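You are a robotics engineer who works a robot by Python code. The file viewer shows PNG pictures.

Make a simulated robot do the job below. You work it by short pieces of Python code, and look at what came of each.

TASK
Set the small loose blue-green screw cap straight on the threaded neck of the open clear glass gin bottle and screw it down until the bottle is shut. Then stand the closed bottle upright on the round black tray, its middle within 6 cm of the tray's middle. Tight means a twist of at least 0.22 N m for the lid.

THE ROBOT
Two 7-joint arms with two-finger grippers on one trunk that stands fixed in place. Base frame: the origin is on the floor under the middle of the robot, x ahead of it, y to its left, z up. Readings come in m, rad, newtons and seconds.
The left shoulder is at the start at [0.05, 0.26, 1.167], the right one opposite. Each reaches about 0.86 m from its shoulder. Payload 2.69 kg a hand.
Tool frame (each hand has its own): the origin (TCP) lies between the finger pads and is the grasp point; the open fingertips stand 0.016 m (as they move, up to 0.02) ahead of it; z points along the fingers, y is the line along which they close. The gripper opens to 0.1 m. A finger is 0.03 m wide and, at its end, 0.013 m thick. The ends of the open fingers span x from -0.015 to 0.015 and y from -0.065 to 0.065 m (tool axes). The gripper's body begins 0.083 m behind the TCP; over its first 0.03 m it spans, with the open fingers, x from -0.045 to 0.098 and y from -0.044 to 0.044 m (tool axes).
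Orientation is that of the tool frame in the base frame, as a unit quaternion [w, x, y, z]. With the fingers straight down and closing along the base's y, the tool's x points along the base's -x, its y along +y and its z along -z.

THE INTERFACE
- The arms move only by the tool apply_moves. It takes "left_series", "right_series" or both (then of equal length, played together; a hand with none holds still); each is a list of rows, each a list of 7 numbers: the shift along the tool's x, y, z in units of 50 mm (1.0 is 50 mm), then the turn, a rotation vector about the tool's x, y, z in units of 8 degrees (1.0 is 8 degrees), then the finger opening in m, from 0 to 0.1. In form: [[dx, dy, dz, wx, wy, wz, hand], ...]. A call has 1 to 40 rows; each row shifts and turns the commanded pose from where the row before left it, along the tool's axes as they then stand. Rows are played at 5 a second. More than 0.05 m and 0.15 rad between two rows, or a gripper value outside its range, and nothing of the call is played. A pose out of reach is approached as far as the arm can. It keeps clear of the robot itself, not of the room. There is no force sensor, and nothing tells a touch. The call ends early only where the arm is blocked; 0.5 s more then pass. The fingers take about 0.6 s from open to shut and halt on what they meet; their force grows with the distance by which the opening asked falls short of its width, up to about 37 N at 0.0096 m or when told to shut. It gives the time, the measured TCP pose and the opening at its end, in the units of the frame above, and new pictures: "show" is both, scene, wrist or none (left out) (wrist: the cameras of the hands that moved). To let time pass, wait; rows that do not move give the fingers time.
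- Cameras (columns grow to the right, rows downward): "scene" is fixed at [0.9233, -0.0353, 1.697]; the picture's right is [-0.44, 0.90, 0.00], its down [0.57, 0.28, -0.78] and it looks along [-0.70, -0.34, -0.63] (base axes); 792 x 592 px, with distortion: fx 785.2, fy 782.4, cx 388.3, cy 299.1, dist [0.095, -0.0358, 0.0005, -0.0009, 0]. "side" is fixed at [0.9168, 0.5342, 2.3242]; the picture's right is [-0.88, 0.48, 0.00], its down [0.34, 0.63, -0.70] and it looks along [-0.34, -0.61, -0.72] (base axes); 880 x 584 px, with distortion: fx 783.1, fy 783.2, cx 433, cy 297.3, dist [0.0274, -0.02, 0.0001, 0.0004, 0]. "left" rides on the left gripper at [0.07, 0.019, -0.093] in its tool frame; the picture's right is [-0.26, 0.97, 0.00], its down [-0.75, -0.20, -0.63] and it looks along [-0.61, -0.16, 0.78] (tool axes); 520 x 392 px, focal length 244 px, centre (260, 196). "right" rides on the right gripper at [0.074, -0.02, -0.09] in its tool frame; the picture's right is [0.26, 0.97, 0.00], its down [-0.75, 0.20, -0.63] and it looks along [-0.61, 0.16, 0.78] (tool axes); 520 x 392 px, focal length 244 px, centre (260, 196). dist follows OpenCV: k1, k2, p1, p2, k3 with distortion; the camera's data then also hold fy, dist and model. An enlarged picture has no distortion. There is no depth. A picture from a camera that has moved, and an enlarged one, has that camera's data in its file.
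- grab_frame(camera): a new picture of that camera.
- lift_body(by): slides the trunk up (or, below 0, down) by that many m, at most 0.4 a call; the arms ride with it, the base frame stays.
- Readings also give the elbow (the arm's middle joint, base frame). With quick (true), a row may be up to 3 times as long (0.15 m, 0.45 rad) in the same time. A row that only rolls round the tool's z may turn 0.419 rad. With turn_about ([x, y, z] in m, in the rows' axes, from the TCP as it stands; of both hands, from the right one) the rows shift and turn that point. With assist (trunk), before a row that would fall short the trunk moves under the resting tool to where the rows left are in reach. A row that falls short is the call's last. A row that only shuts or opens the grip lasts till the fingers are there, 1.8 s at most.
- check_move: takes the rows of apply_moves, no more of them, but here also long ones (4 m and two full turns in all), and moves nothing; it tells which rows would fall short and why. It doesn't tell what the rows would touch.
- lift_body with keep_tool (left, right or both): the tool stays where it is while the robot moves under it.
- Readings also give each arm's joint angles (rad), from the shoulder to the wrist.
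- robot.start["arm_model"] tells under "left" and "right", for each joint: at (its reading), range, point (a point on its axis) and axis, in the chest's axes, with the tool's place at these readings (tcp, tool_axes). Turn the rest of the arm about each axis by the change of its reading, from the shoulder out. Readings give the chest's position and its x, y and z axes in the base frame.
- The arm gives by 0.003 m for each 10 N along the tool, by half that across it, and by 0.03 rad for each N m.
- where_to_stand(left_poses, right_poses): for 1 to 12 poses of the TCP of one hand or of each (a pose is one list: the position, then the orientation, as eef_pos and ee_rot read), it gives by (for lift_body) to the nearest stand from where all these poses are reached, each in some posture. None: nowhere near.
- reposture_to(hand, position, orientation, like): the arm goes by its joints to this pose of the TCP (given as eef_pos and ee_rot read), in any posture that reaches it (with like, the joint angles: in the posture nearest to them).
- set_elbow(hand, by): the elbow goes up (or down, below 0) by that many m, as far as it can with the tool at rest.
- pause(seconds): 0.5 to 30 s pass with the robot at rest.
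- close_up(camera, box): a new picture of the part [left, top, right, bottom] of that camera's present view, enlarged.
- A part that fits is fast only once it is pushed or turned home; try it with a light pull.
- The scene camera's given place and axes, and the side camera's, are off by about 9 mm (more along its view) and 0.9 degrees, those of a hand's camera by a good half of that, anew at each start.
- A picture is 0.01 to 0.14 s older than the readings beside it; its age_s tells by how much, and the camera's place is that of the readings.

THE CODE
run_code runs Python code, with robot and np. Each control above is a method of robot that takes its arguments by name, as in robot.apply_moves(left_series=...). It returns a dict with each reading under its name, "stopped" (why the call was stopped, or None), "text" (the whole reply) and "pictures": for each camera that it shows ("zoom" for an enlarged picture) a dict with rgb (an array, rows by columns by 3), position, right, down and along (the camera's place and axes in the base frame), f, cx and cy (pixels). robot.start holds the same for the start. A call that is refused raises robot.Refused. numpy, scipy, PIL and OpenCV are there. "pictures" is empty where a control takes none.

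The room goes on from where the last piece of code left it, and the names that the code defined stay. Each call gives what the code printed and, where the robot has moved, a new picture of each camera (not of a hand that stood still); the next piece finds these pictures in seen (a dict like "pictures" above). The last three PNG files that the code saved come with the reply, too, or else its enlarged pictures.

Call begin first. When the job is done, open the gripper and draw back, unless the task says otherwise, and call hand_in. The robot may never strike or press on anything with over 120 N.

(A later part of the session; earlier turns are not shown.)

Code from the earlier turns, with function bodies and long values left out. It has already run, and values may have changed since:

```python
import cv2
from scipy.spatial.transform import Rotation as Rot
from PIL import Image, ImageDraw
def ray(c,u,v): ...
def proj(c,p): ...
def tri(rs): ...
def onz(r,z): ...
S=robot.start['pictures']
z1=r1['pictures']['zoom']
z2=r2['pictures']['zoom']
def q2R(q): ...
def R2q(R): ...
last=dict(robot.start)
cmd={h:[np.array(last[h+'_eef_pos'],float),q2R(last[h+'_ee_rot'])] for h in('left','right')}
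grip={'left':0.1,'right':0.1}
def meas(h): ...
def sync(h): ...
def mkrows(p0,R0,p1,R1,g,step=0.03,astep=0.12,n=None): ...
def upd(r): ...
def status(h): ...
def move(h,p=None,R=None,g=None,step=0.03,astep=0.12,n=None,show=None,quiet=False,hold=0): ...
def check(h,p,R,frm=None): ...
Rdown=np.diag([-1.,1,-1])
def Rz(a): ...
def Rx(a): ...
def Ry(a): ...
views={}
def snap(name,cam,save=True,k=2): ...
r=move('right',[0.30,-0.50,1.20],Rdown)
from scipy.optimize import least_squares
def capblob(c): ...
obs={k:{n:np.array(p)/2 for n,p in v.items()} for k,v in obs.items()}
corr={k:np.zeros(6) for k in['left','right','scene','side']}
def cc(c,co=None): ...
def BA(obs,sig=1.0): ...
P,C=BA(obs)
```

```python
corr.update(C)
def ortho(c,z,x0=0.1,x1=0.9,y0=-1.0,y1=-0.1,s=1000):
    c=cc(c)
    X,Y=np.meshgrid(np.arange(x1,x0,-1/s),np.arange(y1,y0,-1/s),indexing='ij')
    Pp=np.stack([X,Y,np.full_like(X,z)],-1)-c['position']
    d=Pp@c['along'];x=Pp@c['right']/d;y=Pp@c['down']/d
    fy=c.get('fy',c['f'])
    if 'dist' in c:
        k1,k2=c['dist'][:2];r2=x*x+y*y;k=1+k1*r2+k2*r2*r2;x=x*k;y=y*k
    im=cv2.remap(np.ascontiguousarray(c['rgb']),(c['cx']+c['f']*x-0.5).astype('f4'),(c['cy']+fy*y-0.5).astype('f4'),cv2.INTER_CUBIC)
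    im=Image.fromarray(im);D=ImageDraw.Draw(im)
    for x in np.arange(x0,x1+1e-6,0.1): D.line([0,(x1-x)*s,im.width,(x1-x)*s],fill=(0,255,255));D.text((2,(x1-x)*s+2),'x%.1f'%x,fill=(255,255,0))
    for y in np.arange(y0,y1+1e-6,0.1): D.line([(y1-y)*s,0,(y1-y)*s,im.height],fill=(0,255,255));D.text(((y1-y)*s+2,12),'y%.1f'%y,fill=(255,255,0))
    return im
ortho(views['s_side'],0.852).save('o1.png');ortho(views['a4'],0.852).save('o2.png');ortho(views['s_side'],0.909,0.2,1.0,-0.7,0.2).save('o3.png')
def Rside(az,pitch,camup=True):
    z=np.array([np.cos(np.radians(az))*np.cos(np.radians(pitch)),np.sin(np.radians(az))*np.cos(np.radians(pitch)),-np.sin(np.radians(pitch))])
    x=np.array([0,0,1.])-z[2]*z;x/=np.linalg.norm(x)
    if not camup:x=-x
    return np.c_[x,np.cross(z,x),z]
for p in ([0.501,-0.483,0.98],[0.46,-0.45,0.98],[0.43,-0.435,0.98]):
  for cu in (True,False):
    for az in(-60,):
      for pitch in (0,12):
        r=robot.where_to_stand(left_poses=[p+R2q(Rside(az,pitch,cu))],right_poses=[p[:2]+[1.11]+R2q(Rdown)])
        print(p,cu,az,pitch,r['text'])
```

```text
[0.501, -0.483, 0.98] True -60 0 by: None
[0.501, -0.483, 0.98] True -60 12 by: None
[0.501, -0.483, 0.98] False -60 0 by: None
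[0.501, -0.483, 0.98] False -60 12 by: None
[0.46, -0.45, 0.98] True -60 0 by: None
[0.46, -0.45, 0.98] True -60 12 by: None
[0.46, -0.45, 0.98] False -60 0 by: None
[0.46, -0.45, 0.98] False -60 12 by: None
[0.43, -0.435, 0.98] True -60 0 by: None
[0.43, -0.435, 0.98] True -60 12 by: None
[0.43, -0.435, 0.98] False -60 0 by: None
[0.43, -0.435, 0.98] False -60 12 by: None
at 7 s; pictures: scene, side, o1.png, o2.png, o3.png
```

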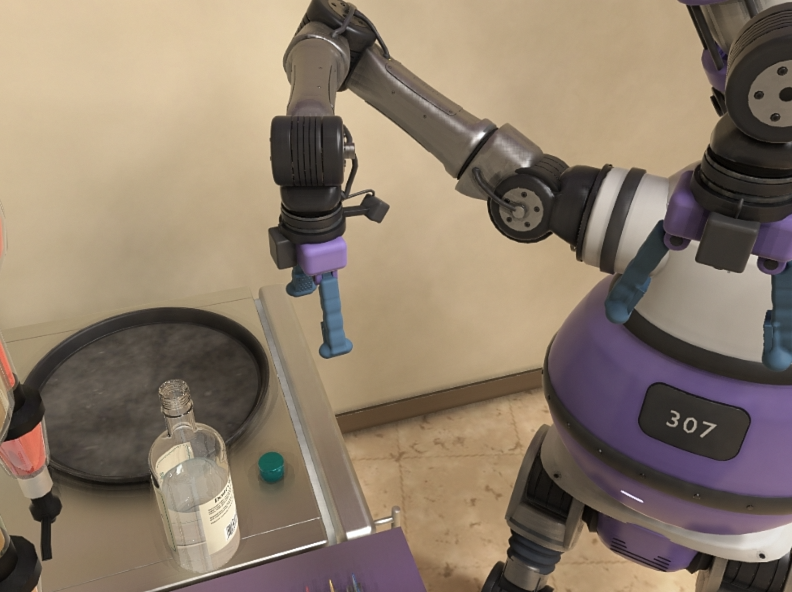

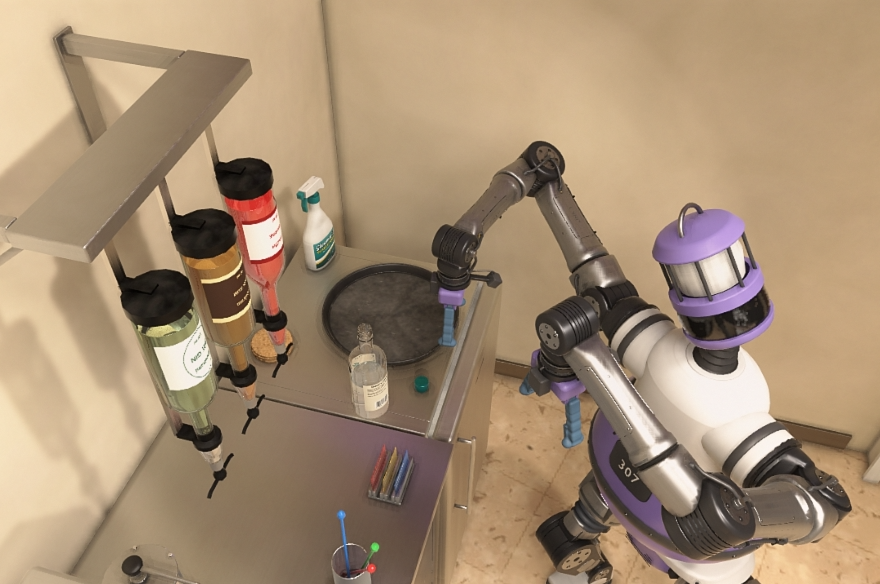

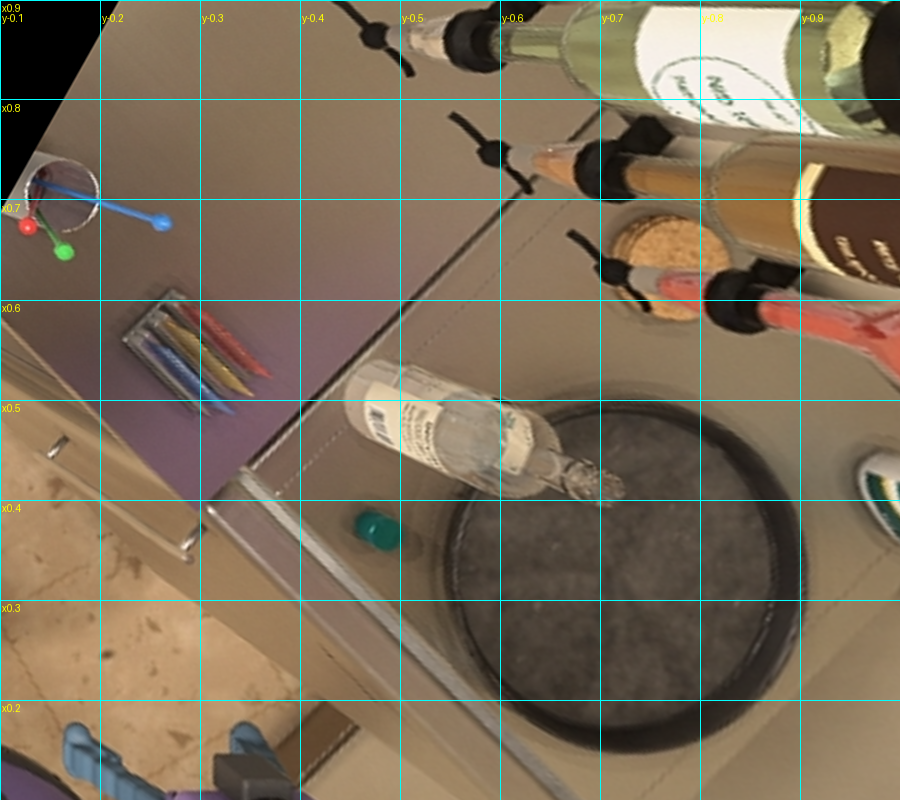

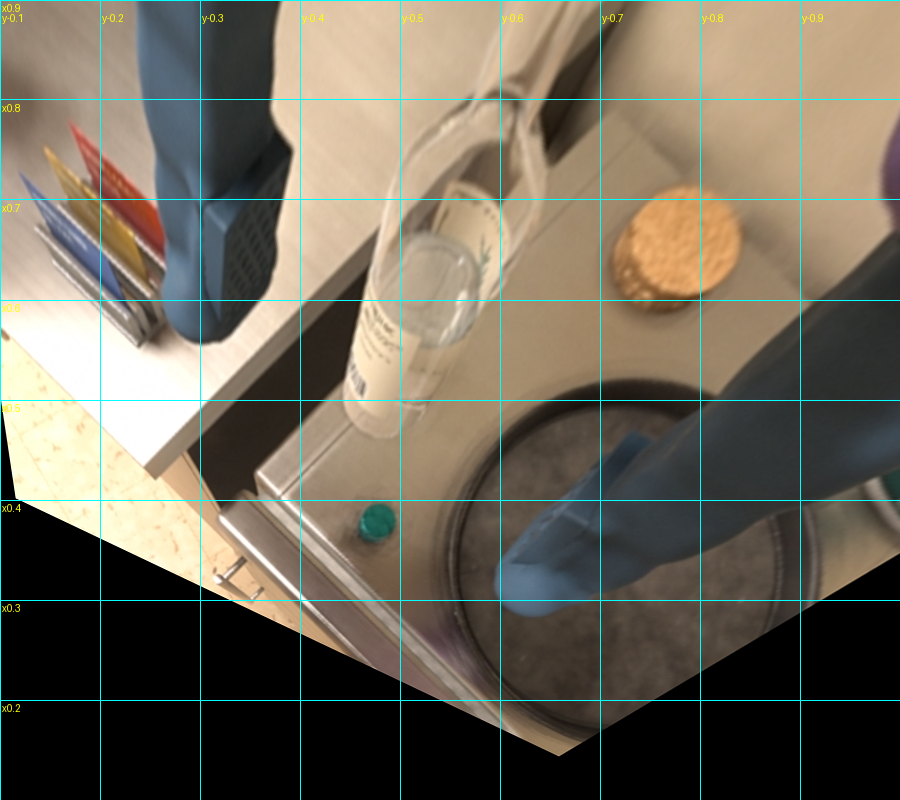

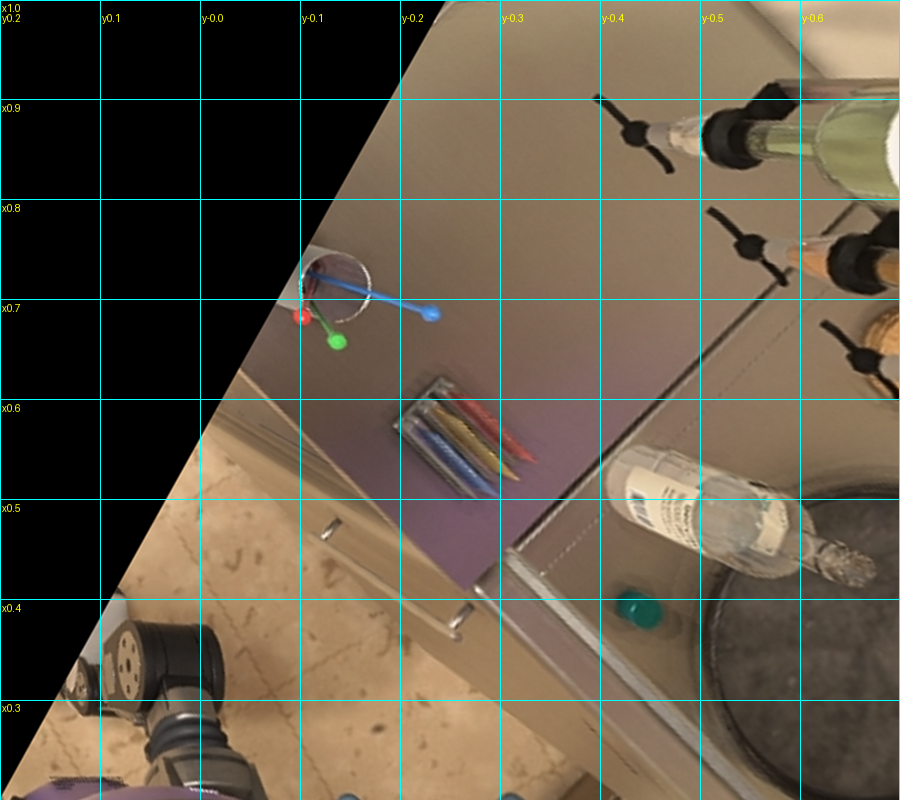

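```python
AM=robot.start['arm_model']
def fk(h,q,zc=1.1675,allp=False):
    m=AM[h];R=np.eye(3);t=np.zeros(3);pts=[]
    for i in range(7):
        a=np.array(m['axis'][i]);a=a/np.linalg.norm(a);p=np.array(m['point'][i])
        pts.append(R@p+t+[0,0,zc])
        Ri=Rot.from_rotvec(a*(q[i]-m['at'][i])).as_matrix()
        t=R@(p-Ri@p)+t;R=R@Ri
    P_=R@np.array(m['tcp'])+t+[0,0,zc];RR=R@np.array(m['tool_axes']).T
    return (P_,RR,np.array(pts)) if allp else (P_,RR)
print(fk('right',last['right_joint angles']),meas('right'))
def ik(h,p,R,zc=1.1675,q0=None,tries=8,margin=0.05,seed=0):
    lo,hi=np.array(AM[h]['range']).T;lo=lo+margin;hi=hi-margin;rng=np.random.default_rng(seed);out=[]
    for t in range(tries):
        s=np.clip(q0,lo+1e-3,hi-1e-3) if(q0 is not None and t==0) else rng.uniform(lo,hi)
        def f(q):
            a,b=fk(h,q,zc);return np.r_[a-p,0.2*Rot.from_matrix(R.T@b).as_rotvec()]
        o=least_squares(f,s,bounds=(lo,hi),max_nfev=60);out.append((np.linalg.norm(o.fun),o.x))
    out.sort(key=lambda a:a[0]);return out
for p in ([0.43,-0.435,0.98],[0.43,-0.40,0.98],[0.46,-0.28,1.02],[0.55,-0.33,1.02]):
    print(p,'right',robot.where_to_stand(right_poses=[p[:2]+[p[2]+0.13]+R2q(Rdown)])['text'])
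    for az in(-50,-65,-80):
        r=robot.where_to_stand(left_poses=[p+R2q(Rside(az,5,True))])
        print(p,az,r['text'],[round(ik('left',np.array(p),Rside(az,5,True),zc,tries=3)[0][0],4) for zc in(1.1675,1.0)])
```

```text
(array([ 0.3301, -0.4173,  1.121 ]), array([[-0.7656,  0.6433,  0.002 ],
       [ 0.6433,  0.7656,  0.0009],
       [-0.0009,  0.002 , -1.    ]])) (array([ 0.3295, -0.4176,  1.1221]), array([[-0.7662,  0.6426,  0.0026],
       [ 0.6426,  0.7662,  0.0012],
       [-0.0012,  0.0026, -1.    ]]))
[0.43, -0.435, 0.98] right by: 0.0
[0.43, -0.435, 0.98] -50 by: None [np.float64(0.0743), np.float64(0.0744)]
[0.43, -0.435, 0.98] -65 by: None [np.float64(0.0562), np.float64(0.053)]
[0.43, -0.435, 0.98] -80 by: None [np.float64(0.0499), np.float64(0.0431)]
[0.43, -0.4, 0.98] right by: 0.0
[0.43, -0.4, 0.98] -50 by: None [np.float64(0.0433), np.float64(0.0445)]
[0.43, -0.4, 0.98] -65 by: None [np.float64(0.0227), np.float64(0.0202)]
[0.43, -0.4, 0.98] -80 by: -0.1 [np.float64(0.0158), np.float64(0.0085)]
[0.46, -0.28, 1.02] right by: 0.0
[0.46, -0.28, 1.02] -50 by: 0.0 [np.float64(0.0), np.float64(0.0)]
[0.46, -0.28, 1.02] -65 by: 0.0 [np.float64(0.0), np.float64(0.0)]
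[0.46, -0.28, 1.02] -80 by: 0.0 [np.float64(0.0087), np.float64(0.0)]
[0.55, -0.33, 1.02] right by: 0.0
[0.55, -0.33, 1.02] -50 by: -0.1 [np.float64(0.0), np.float64(0.0)]
[0.55, -0.33, 1.02] -65 by: -0.1 [np.float64(0.0), np.float64(0.0)]
[0.55, -0.33, 1.02] -80 by: -0.1 [np.float64(0.0), np.float64(0.0055)]
at 7 s; pictures: scene, side
```

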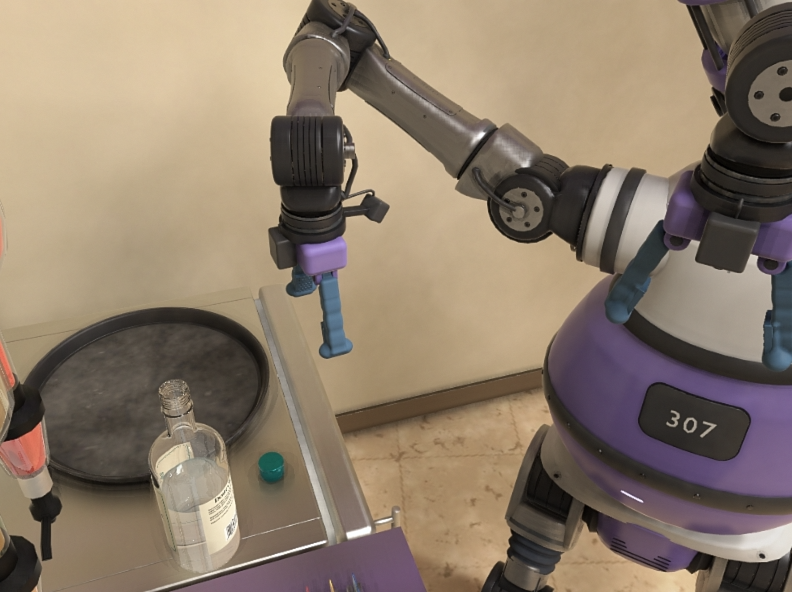

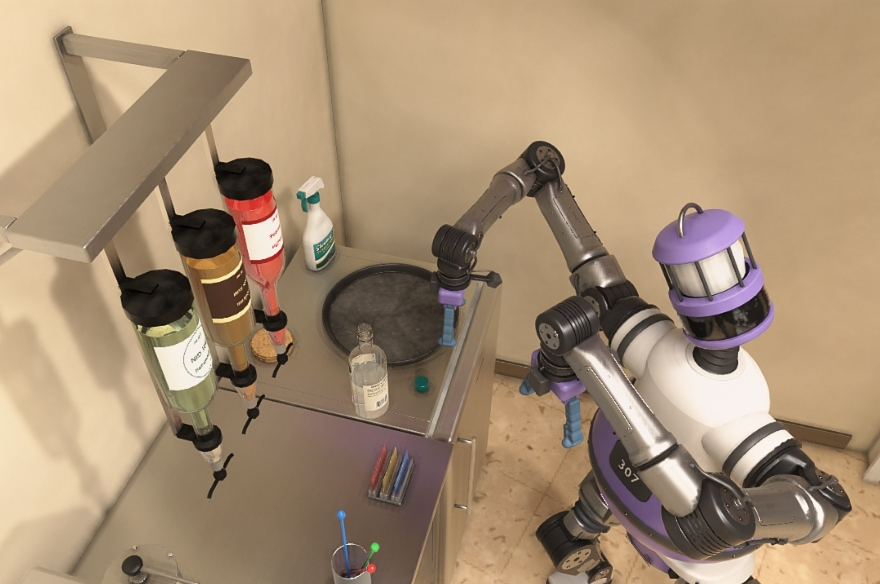

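```python
def T(*a): return tri([ray(cc(views[k]),u,v) for k,u,v in a])
print('red nozzle',T(('s_scene',47,509),('s_side',282,357)))
print('red nozzle',T(('s_scene',47,509),('s_side',282,357),('s_right',493/3,960/3)))
print('amber nozzle',T(('s_side',253,412),('s_right',630/3,1025/3)))
print('blue stirrer',T(('s_side',341,514),('s_right',920/3,856/3),('s_left',738/3,774/3)))
move('right',[0.36,-0.40,1.22],Rz(-40)@Rdown)
move('right',[0.42,-0.30,1.20],Rz(-10)@Rdown);snap('a5','right')
move('right',[0.43,-0.30,1.10],Rz(-10)@Rdown);snap('a6','right')
move('right',[0.43,-0.28,1.10],Rz(-45)@Rdown);snap('a7','right')
```

```text
red nozzle (array([ 0.692 , -0.4385,  1.1794]), [0.0009, 0.0009])
red nozzle (array([ 0.695 , -0.4322,  1.1888]), [0.0021, 0.0015, 0.0022])
amber nozzle (array([ 0.7849, -0.3431,  1.1838]), [0.0011, 0.0011])
blue stirrer (array([ 0.7132, -0.1442,  1.0713]), [0.0003, 0.0005, 0.0004])
right t 8.4 pos [ 0.3611 -0.3987  1.2212] err mm [1.1 1.3 1.2] roterr(tool) [ 0.      0.     -0.0002] gap 0.0998 q [0.014, 2.236, 0.353, 1.834, -0.833, 1.684, -2.016] elbow [0.0648, -0.5162, 1.3763]
right t 9.8 pos [ 0.4182 -0.2998  1.202 ] err mm [-1.8  0.2  2. ] roterr(tool) [ 0.0018 -0.0022 -0.0023] gap 0.0998 q [-0.344, 2.4, 0.661, 1.773, -0.791, 1.553, -2.347] elbow [0.1502, -0.4705, 1.3999]
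right t 11.0 pos [ 0.429  -0.2988  1.1003] err mm [-1.   1.2  0.3] roterr(tool) [-0.0022 -0.0018  0.0057] gap 0.0998 q [-0.52, 2.321, 0.653, 1.923, -0.972, 1.354, -2.248] elbow [0.1778, -0.4922, 1.3611]
right t 12.7 pos [ 0.4297 -0.2788  1.1016] err mm [-0.3  1.2  1.6] roterr(tool) [ 0.0011 -0.0026 -0.0014] gap 0.0998 q [-0.529, 2.379, 0.665, 1.925, -0.941, 1.326, -1.611] elbow [0.1859, -0.4817, 1.3704]
at 13 s; pictures: scene, right, side, a5.png, a6.png, a7.png
```

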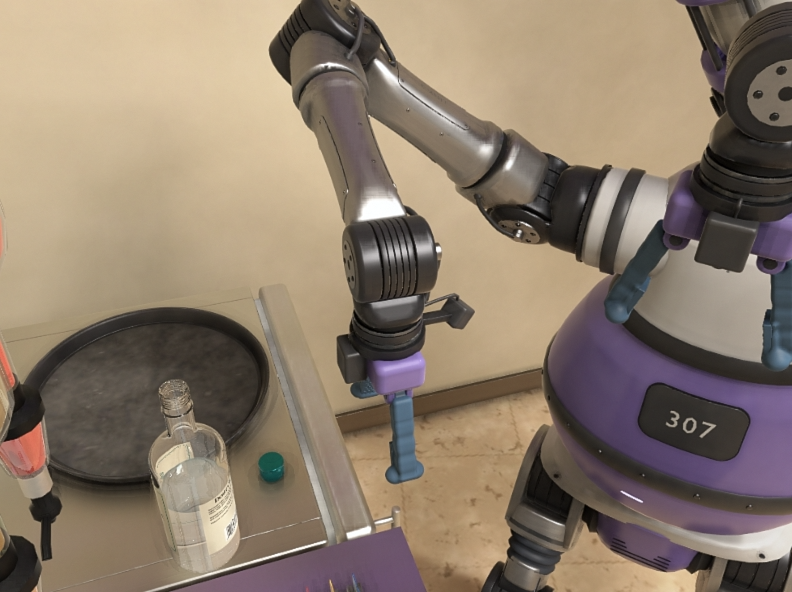

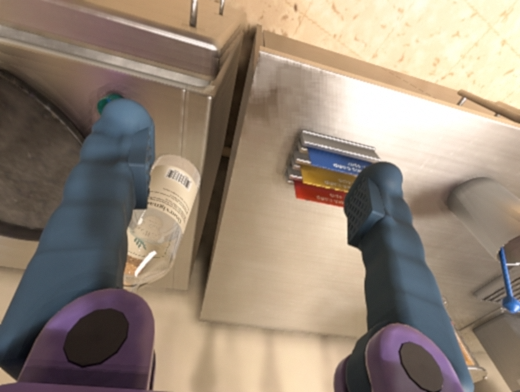

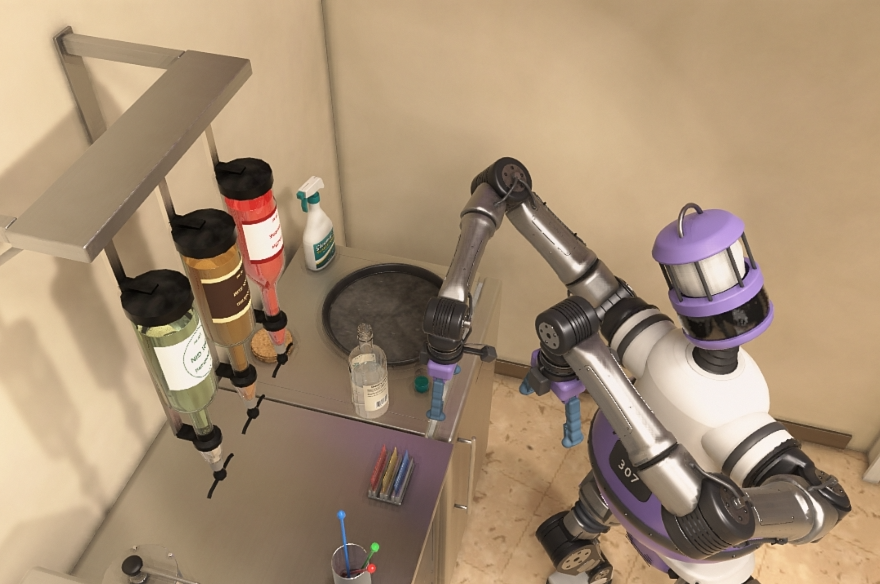

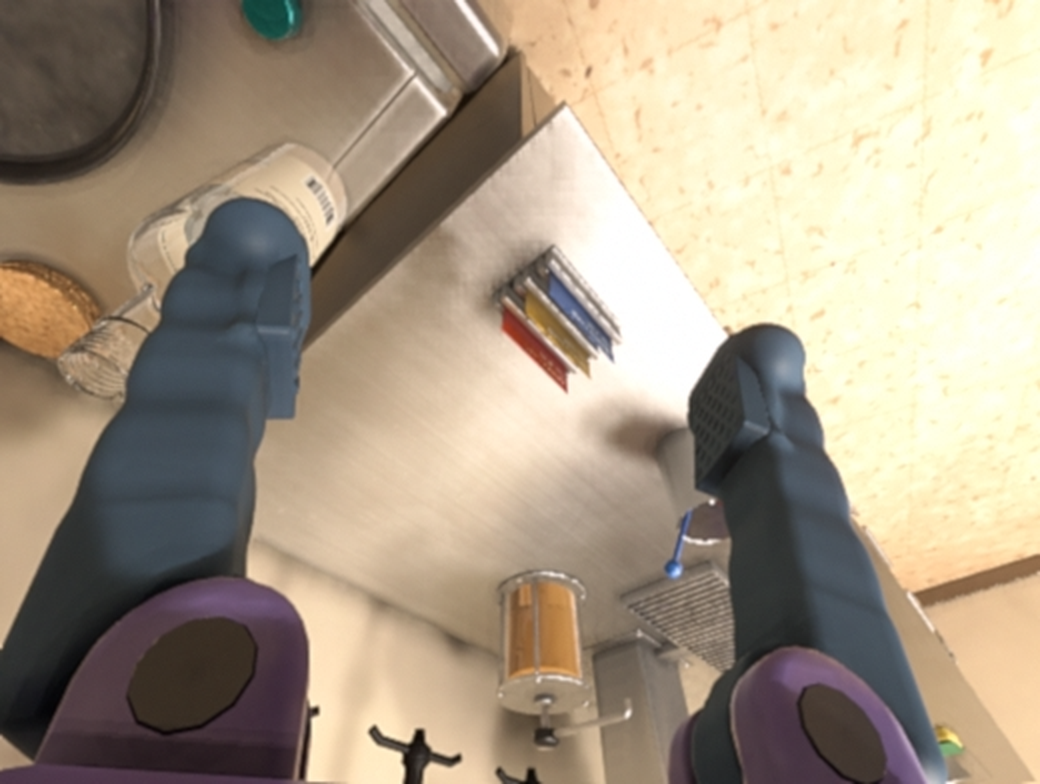

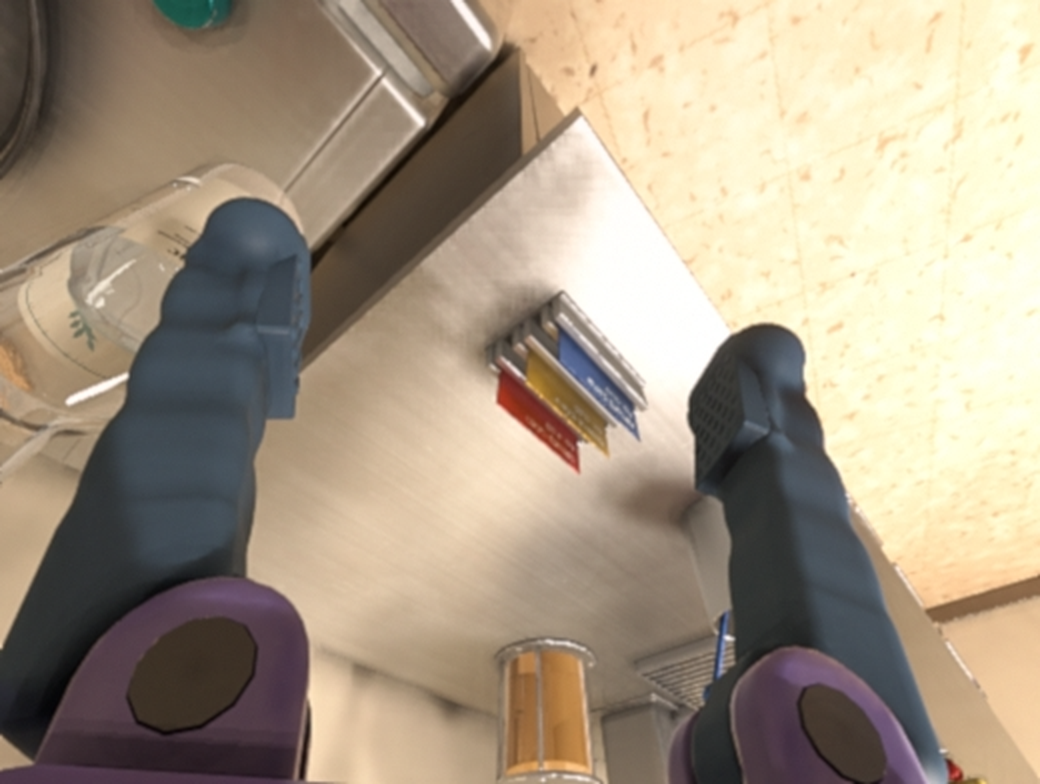

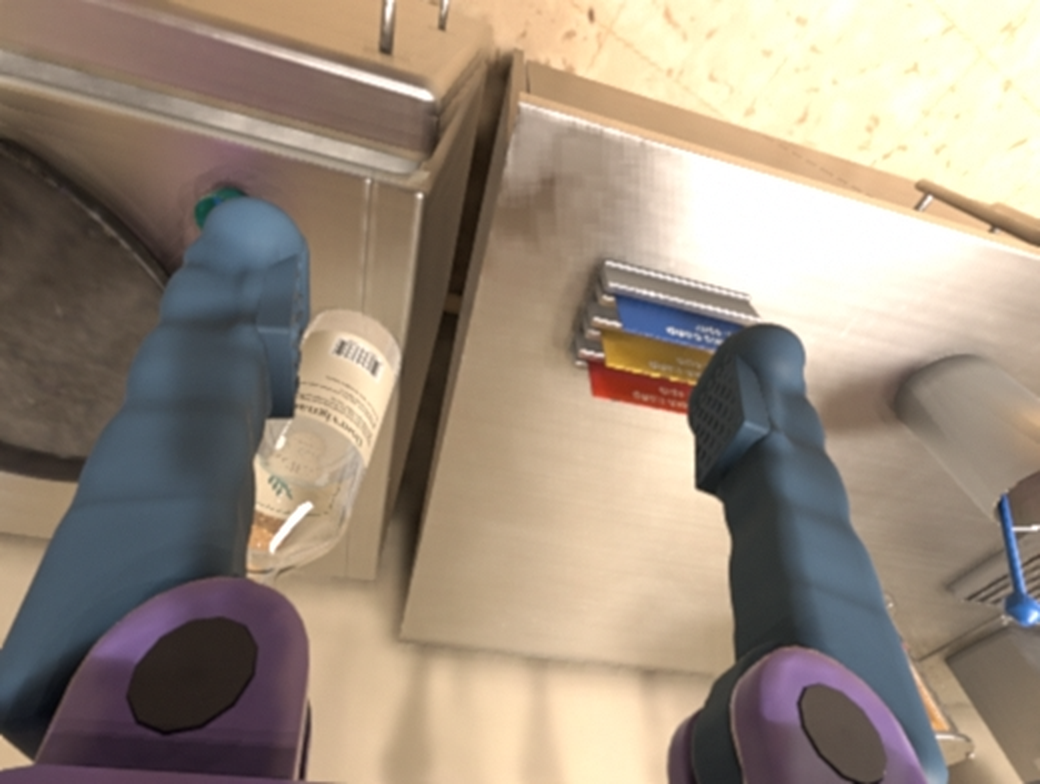

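```python
def add(k,sc=2,**kw):
    obs.setdefault(k,{}).update({n:np.array(p)/sc for n,p in kw.items()})
add('a5',mc=(566,106),rc=(447,113),hA=(553,245),redR=(567,391),redL=(502,328),blueR=(613,361),blue=(674,570))
add('a6',mc=(580,116),rc=(425,124),hA=(561,291),redR=(580,473),redL=(496,399),blueR=(640,440))
add('a7',mc=(519,103),rc=(419,194),hA=(605,260),redL=(592,396),mf=(401,638),blue=(1022,608))
add('a4',hA=(830,295),redR=(914,443),blueR=(974,393))
add('a3',redR=(1024,34))
add('s_right',3,redR=(833,654),blue=(920,856),hA=(839,500))
add('s_left',3,blue=(738,774),redR=(585,601),hA=(512,451))
add('s_side',1,blue=(341.5,514.5))
P,C=BA(obs);corr.update(C)
for k in P:print(k,P[k])
print(C)
ortho(views['a6'],0.909,0.35,0.7,-0.45,-0.1,2500).save('o1.png')
zb=robot.close_up(camera='scene',box=[135,370,245,480]);views['zb']=dict(zb['pictures']['zoom'],cam='scene')
Image.fromarray(views['zb']['rgb']).save('zb.png')
```

```text
a1 cap [-0.5  0.4]; a1 mouth [-0.5  0.6]; a1 mc [ 0.4 -0.2]; a1 mf [-1.1  0.5]; a1 rc [-1.2  0.2]; a2 cap [-0.1 -0.1]; a2 mouth [ 0.5 -0.1]; a2 mc [-1.8 -2.3]; a2 mf [0.9 0.7]; a2 rc [ 0.1 -0.8]; a3 cap [-0.1 -0.4]; a3 mouth [-0.7 -0.4]; a3 mf [ 0.  -0.1]; a3 cork [ 0.3 -0. ]; a3 rc [-0.9 -0.7]; a3 redR [-0.2 -0.1]; a4 cap [-0.   0.4]; a4 mouth [-0.2  0.3]; a4 mc [0.6 0.7]; a4 mf [-0.2 -1.1]; a4 cork [-0.1 -0.2]; a4 rc [-0.5  1.8]; a4 hA [-0.4  0. ]; a4 redR [-0. -0.]; a4 blueR [0.2 0.3]; s_right cap [ 0.1 -0.6]; s_right mc [-0.1  0.2]; s_right rc [-0.7  0.1]; s_right redR [-0.5 -0.1]; s_right blue [-0.7 -1.1]; s_right hA [ 0.4 -0.9]; s_left cap [0.7 0.1]; s_left mouth [-0.1  0.7]; s_left mc [-0.1  0. ]; s_left rc [ 0.5 -0.1]; s_left blue [ 0.1 -0.3]; s_left redR [-0.4  0.5]; s_left hA [-0.4 -0.7]; z1 cap [ 0.2 -0.1]; z1 mouth [0.1 1.5]; z1 rc [-0.3 -1.2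]; z2 cap [ 0.1 -0.4]; z2 mouth [0.  0.3]; z2 rc [-0.4  0.1]; s_side mc [0.9 0.1]; s_side cork [ 0.  -0.3]; s_side blue [-0.4  0. ]; a5 mc [0.5 0.4]; a5 rc [0.7 0.4]; a5 hA [0.5 0.7]; a5 redR [0.8 1.4]; a5 redL [0.1 0.5]; a5 blueR [0.5 0.5]; a5 blue [ 0.1 -1.1]; a6 mc [ 0.2 -0.8]; a6 rc [ 0.8 -0.8]; a6 hA [ 0.5 -0.2]; a6 redR [ 0.1 -0.7]; a6 redL [0.1 0.1]; a6 blueR [-0.5 -1. ]; a7 mc [-0.1  0.6]; a7 rc [2.3 0.3]; a7 hA [-0.   1.1]; a7 redL [-0.4 -0.4]; a7 mf [-0.4 -0.1]; a7 blue [0.3 0.7]; 
blue [ 0.713  -0.1463  1.0729]
blueR [ 0.5749 -0.2105  0.9775]
cap [ 0.3735 -0.4727  0.8695]
cork [ 0.6365 -0.7626  0.8721]
hA [ 0.5081 -0.2638  0.9159]
mc [ 0.4096 -0.2668  0.9133]
mf [ 0.8418 -0.6961  0.9131]
mouth [ 0.5013 -0.4825  1.1202]
rc [ 0.4307 -0.3551  0.8531]
redL [ 0.5545 -0.3017  0.9717]
redR [ 0.6139 -0.2414  0.9731]
{'left': array([ 0.001 ,  0.0032,  0.0008, -0.0059,  0.0046, -0.0035]), 'right': array([ 0.002 ,  0.0134,  0.0025,  0.0016, -0.0039,  0.0075]), 'scene': array([ 0.0001,  0.003 ,  0.0056,  0.0156, -0.0003, -0.0101]), 'side': array([ 0.0005,  0.0001, -0.001 ,  0.0037,  0.01  ,  0.0037])}
at 13 s; pictures: o1.png, zb.png
```

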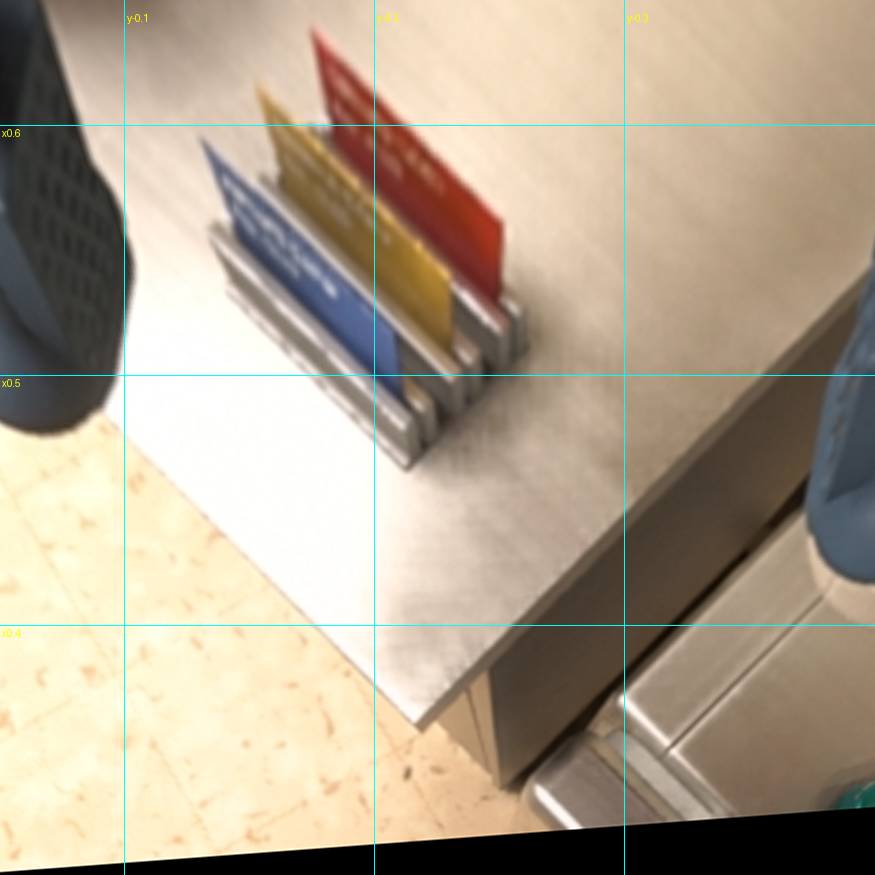

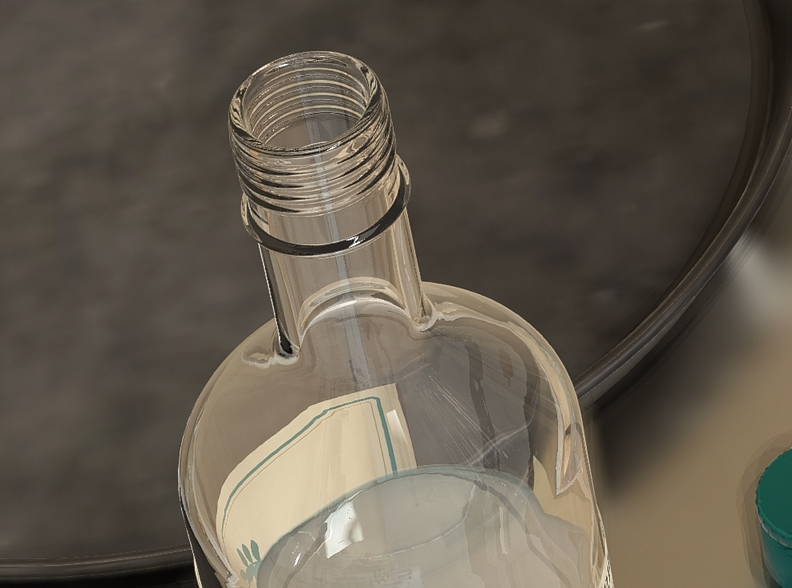

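```python
def zoom(name,cam,box,save=True):
    r=robot.close_up(camera=cam,box=[int(b) for b in box]);c=dict(r['pictures']['zoom'],cam=cam)
    if cam in('left','right'): c['tool']=meas(cam)
    views[name]=c
    if save: Image.fromarray(c['rgb']).save(name+'.png')
    return c
def zoomat(name,cam,p,w=90,save=True):
    c=cc(snap('_tmp',cam,save=False));u,v=proj(c,p);H,W=c['rgb'].shape[:2];h=w*H/W
    l=np.clip(u-w/2,0,W-w);t=np.clip(v-h/2,0,H-h)
    return zoom(name,cam,[l,t,l+w,t+h],save)
def circ(cen,r,R=np.eye(3),n=72):
    a=np.linspace(0,2*np.pi,n,endpoint=False);return np.array(cen)+(np.c_[np.cos(a),np.sin(a),0*a]*r)@R.T
def overlay(name,circles,out=None,pts=()):
    c=cc(views[name]);im=Image.fromarray(c['rgb']).copy();D=ImageDraw.Draw(im)
    cols=[(255,0,0),(0,255,0),(255,255,0),(0,200,255),(255,0,255),(255,128,0)]
    for i,cr in enumerate(circles):
        for p in circ(*cr):
            u,v=proj(c,p);D.ellipse([u-1.5,v-1.5,u+0.5,v+0.5],fill=cols[i%6])
    for p in pts:
        u,v=proj(c,p);D.line([u-5,v,u+5,v],fill=(255,0,0));D.line([u,v-5,u,v+5],fill=(255,0,0))
    if out: im.save(out)
    return im
def sheet(ims,out,cols=2):
    w=max(i.width for i in ims);h=max(i.height for i in ims);rows=(len(ims)+cols-1)//cols
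    S_=Image.new('RGB',(w*cols,h*rows))
    for k,i in enumerate(ims):S_.paste(i,((k%cols)*w,(k//cols)*h))
    S_.save(out)
M0=P['mouth'].copy()
move('right',[0.43,-0.28,1.19])
move('right',[M0[0],M0[1],1.19],Rz(-20)@Rdown)
ims=[]
for i,yaw in enumerate([-20,-110,-200,-290]):
    move('right',[M0[0],M0[1],1.16],Rz(yaw)@Rdown,hold=2)
    zoomat('m%d'%i,'right',M0,w=110,save=False);snap('mf%d'%i,'right',save=False)
    ims.append(overlay('m%d'%i,[(M0,0.0135)]))
sheet(ims,'sheet.png');print(ims[0].size)
b=M0[:2]
overlay('z1',[([*b,1.120],0.0135),([*b,1.092],0.0155),([*b,1.06],0.014),([*b,1.03],0.039),([*b,0.856],0.036),([0.3735,-0.4727,0.877],0.0155),([0.3735,-0.4727,0.856],0.0155)],'ov.png')
```

```text
right t 13.9 pos [ 0.4289 -0.2797  1.192 ] err mm [-1.1  0.3  2. ] roterr(tool) [-0.0015 -0.0037 -0.0058] gap 0.0998 q [-0.475, 2.386, 0.812, 1.765, -0.853, 1.573, -1.653] elbow [0.1763, -0.4769, 1.3838]
right t 16.0 pos [ 0.5005 -0.4833  1.1901] err mm [-0.8 -0.8  0.1] roterr(tool) [-0.0039  0.0007  0.0026] gap 0.0998 q [-0.621, 2.241, 0.738, 1.236, -1.063, 1.735, -2.651] elbow [0.1852, -0.5141, 1.3355]
right t 16.7 pos [ 0.5005 -0.4813  1.1606] err mm [-0.8  1.2  0.6] roterr(tool) [-0.002   0.0003  0.0026] gap 0.0998 q [-0.651, 2.192, 0.749, 1.309, -1.1, 1.684, -2.616] elbow [0.1882, -0.5195, 1.3209]
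right t 20.1 pos [ 0.5011 -0.481   1.1616] err mm [-0.2  1.5  1.6] roterr(tool) [-0.0011  0.0016 -0.0037] gap 0.0998 q [-0.553, 2.281, 0.532, 1.304, -0.967, 1.595, -1.105] elbow [0.1842, -0.5037, 1.3448]
right t 23.5 pos [ 0.5013 -0.4813  1.1624] err mm [0.  1.2 2.4] roterr(tool) [ 0.002  -0.0003 -0.0013] gap 0.0998 q [-0.497, 2.367, 0.368, 1.299, -0.841, 1.524, 0.407] elbow [0.1796, -0.4847, 1.3715]
right t 26.9 pos [ 0.5023 -0.4825  1.1603] err mm [ 1.  -0.   0.3] roterr(tool) [ 0.0011 -0.0016  0.0019] gap 0.0998 q [-0.492, 2.367, 0.356, 1.307, -0.838, 1.513, 1.983] elbow [0.1792, -0.4868, 1.3713]
(520, 392)
at 27 s; pictures: scene, right, side, sheet.png, ov.png
```

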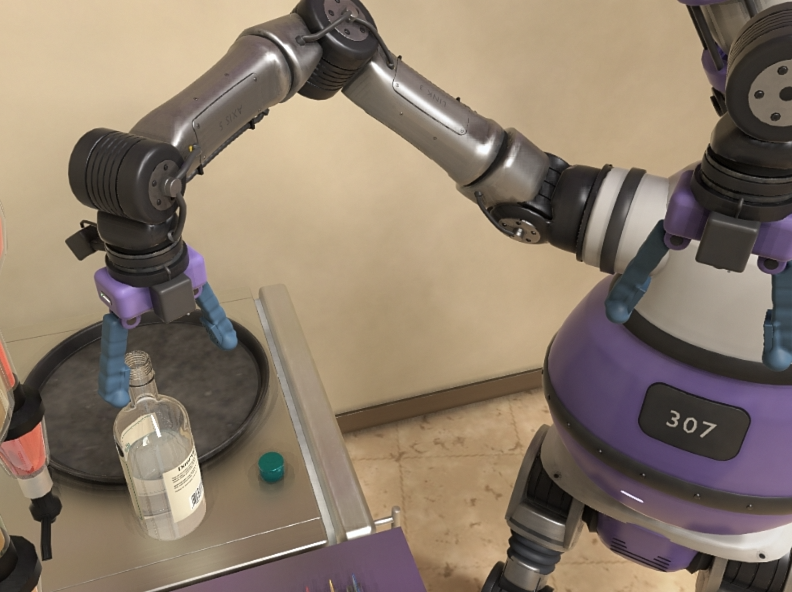

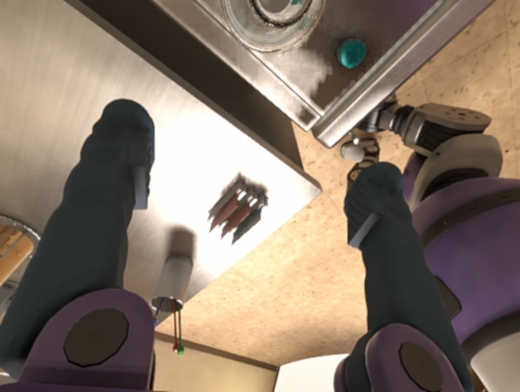

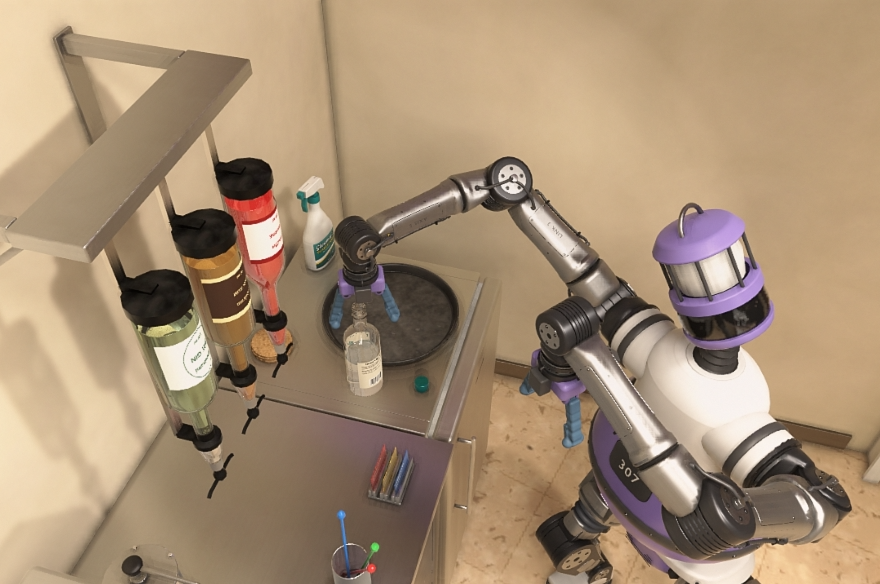

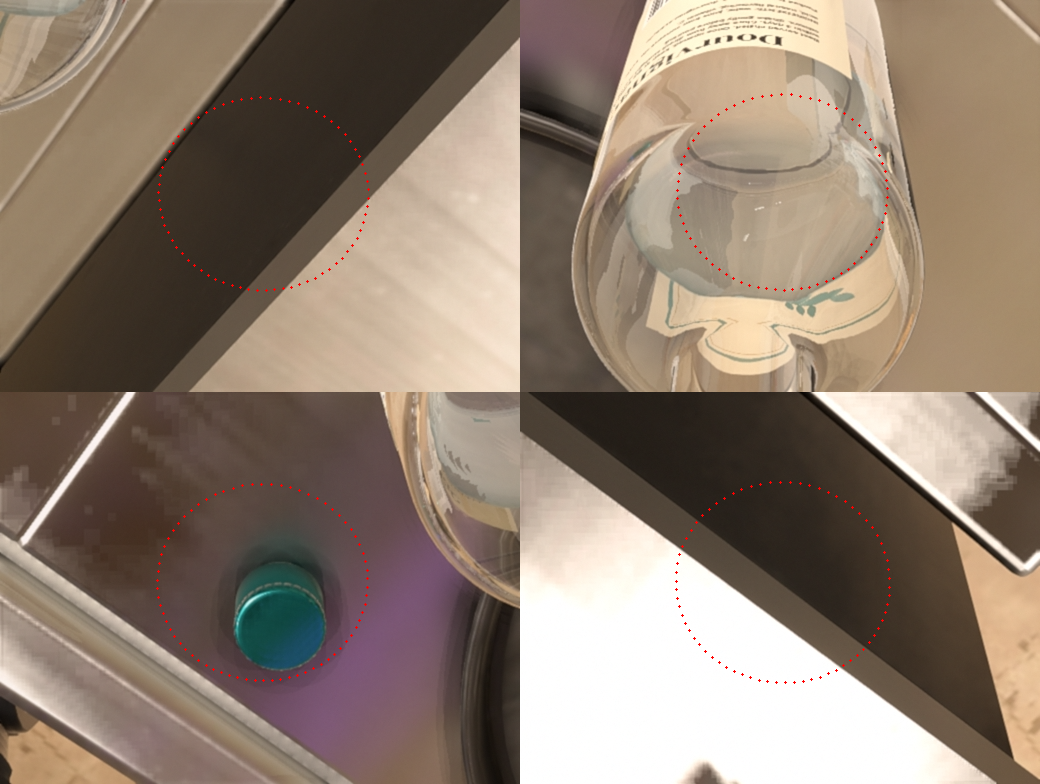

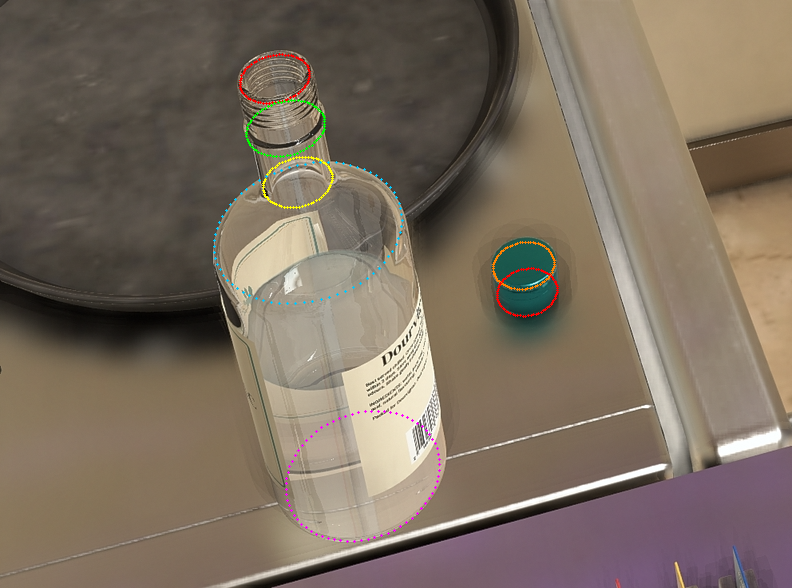

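```python
sheet([Image.fromarray(views['mf%d'%i]['rgb']) for i in range(4)],'sheet.png')
zoom('z3','scene',[80,330,300,550]);zoom('z4','side',[310,290,450,410])
```

```text
at 27 s; pictures: sheet.png, z3.png, z4.png
```

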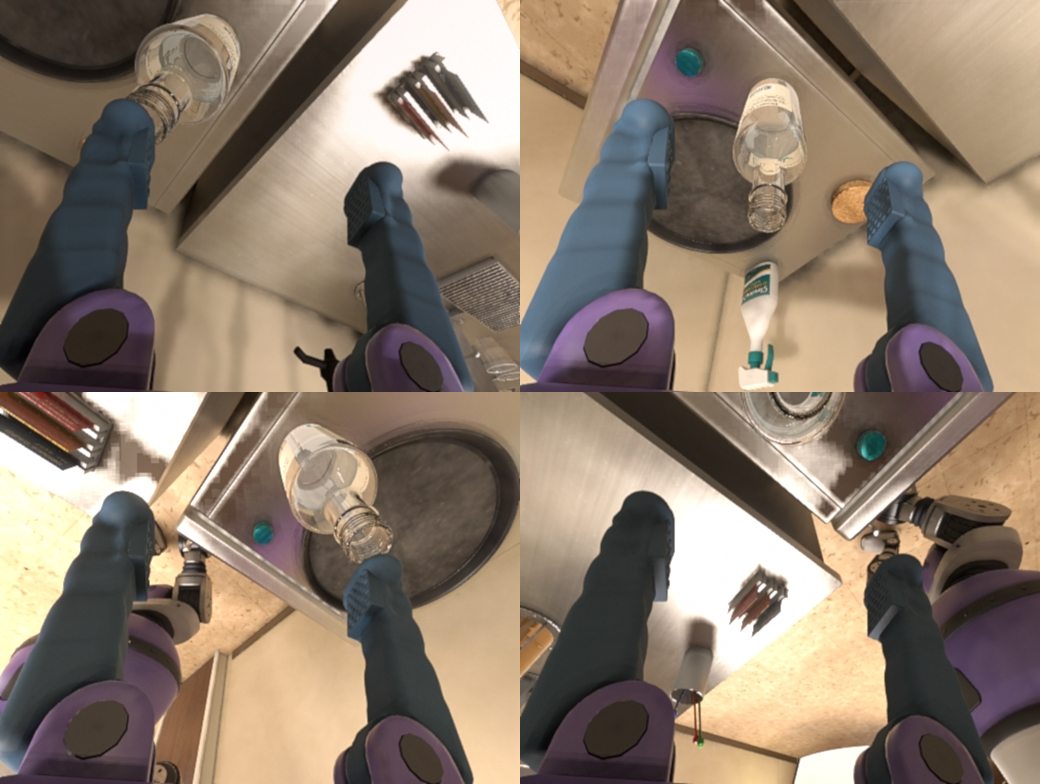

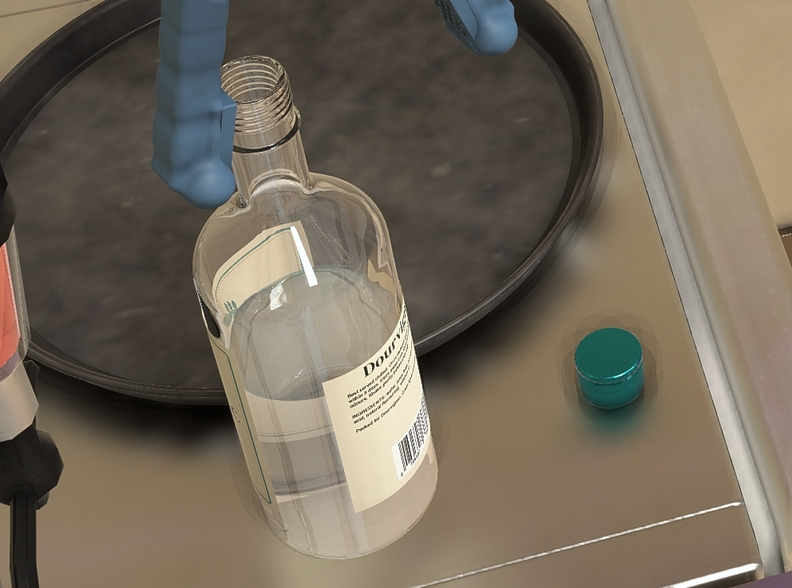

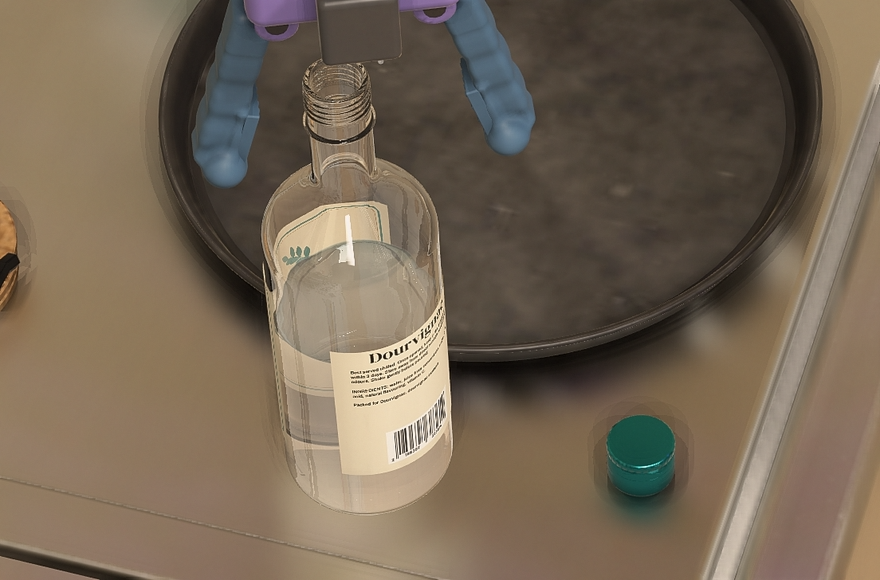

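```python
M1,e=T(('mf1',247,213),('mf2',369,144),('z3',254,79),('z4',337,80));print(M1,e)
move('right',[0.5013,-0.4825,1.18])
move('right',[M1[0],M1[1],1.18],hold=1)
ims=[]
for i,yaw in enumerate([-290,-205,-120,-35]):
    move('right',[M1[0],M1[1],1.17],Rz(yaw)@Rdown,hold=2)
    zoomat('m%d'%i,'right',M1,w=88,save=False);snap('mg%d'%i,'right',save=False)
    ims.append(overlay('m%d'%i,[(M1,0.0135)]))
sheet(ims,'sheet.png')
```

```text
[ 0.4849 -0.5476  1.1187] [0.0024, 0.0044, 0.0046, 0.0009]
right t 27.5 pos [ 0.5007 -0.4808  1.181 ] err mm [-0.6  1.7  1. ] roterr(tool) [0.0016 0.0011 0.0019] gap 0.0998 q [-0.482, 2.388, 0.365, 1.267, -0.82, 1.555, 1.963] elbow [0.1791, -0.4817, 1.3747]
right t 28.6 pos [ 0.4857 -0.5469  1.1825] err mm [0.8 0.7 2.5] roterr(tool) [0.     0.     0.0019] gap 0.0998 q [-0.471, 2.302, 0.332, 1.159, -0.885, 1.613, 1.824] elbow [0.1683, -0.5032, 1.3578]
right t 29.3 pos [ 0.4845 -0.5469  1.1716] err mm [-0.4  0.7  1.6] roterr(tool) [0.0016 0.0011 0.0019] gap 0.0998 q [-0.469, 2.293, 0.323, 1.189, -0.892, 1.588, 1.836] elbow [0.1702, -0.5051, 1.3566]
right t 32.4 pos [ 0.4842 -0.5466  1.171 ] err mm [-0.7  1.   1. ] roterr(tool) [ 0.0039 -0.0009 -0.0007] gap 0.0998 q [-0.529, 2.206, 0.51, 1.189, -1.028, 1.669, 0.403] elbow [0.1686, -0.5203, 1.334]
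right t 35.5 pos [ 0.484  -0.5465  1.1707] err mm [-0.9  1.1  0.7] roterr(tool) [-0.001   0.0017 -0.0045] gap 0.0998 q [-0.602, 2.145, 0.686, 1.187, -1.134, 1.738, -1.045] elbow [0.1676, -0.5308, 1.3167]
right t 38.6 pos [ 0.4856 -0.5473  1.1713] err mm [0.7 0.3 1.3] roterr(tool) [-0.0032  0.0031 -0.0015] gap 0.0998 q [-0.654, 2.117, 0.789, 1.18, -1.189, 1.778, -2.515] elbow [0.1725, -0.5357, 1.3041]
at 39 s; pictures: scene, right, side, sheet.png
```

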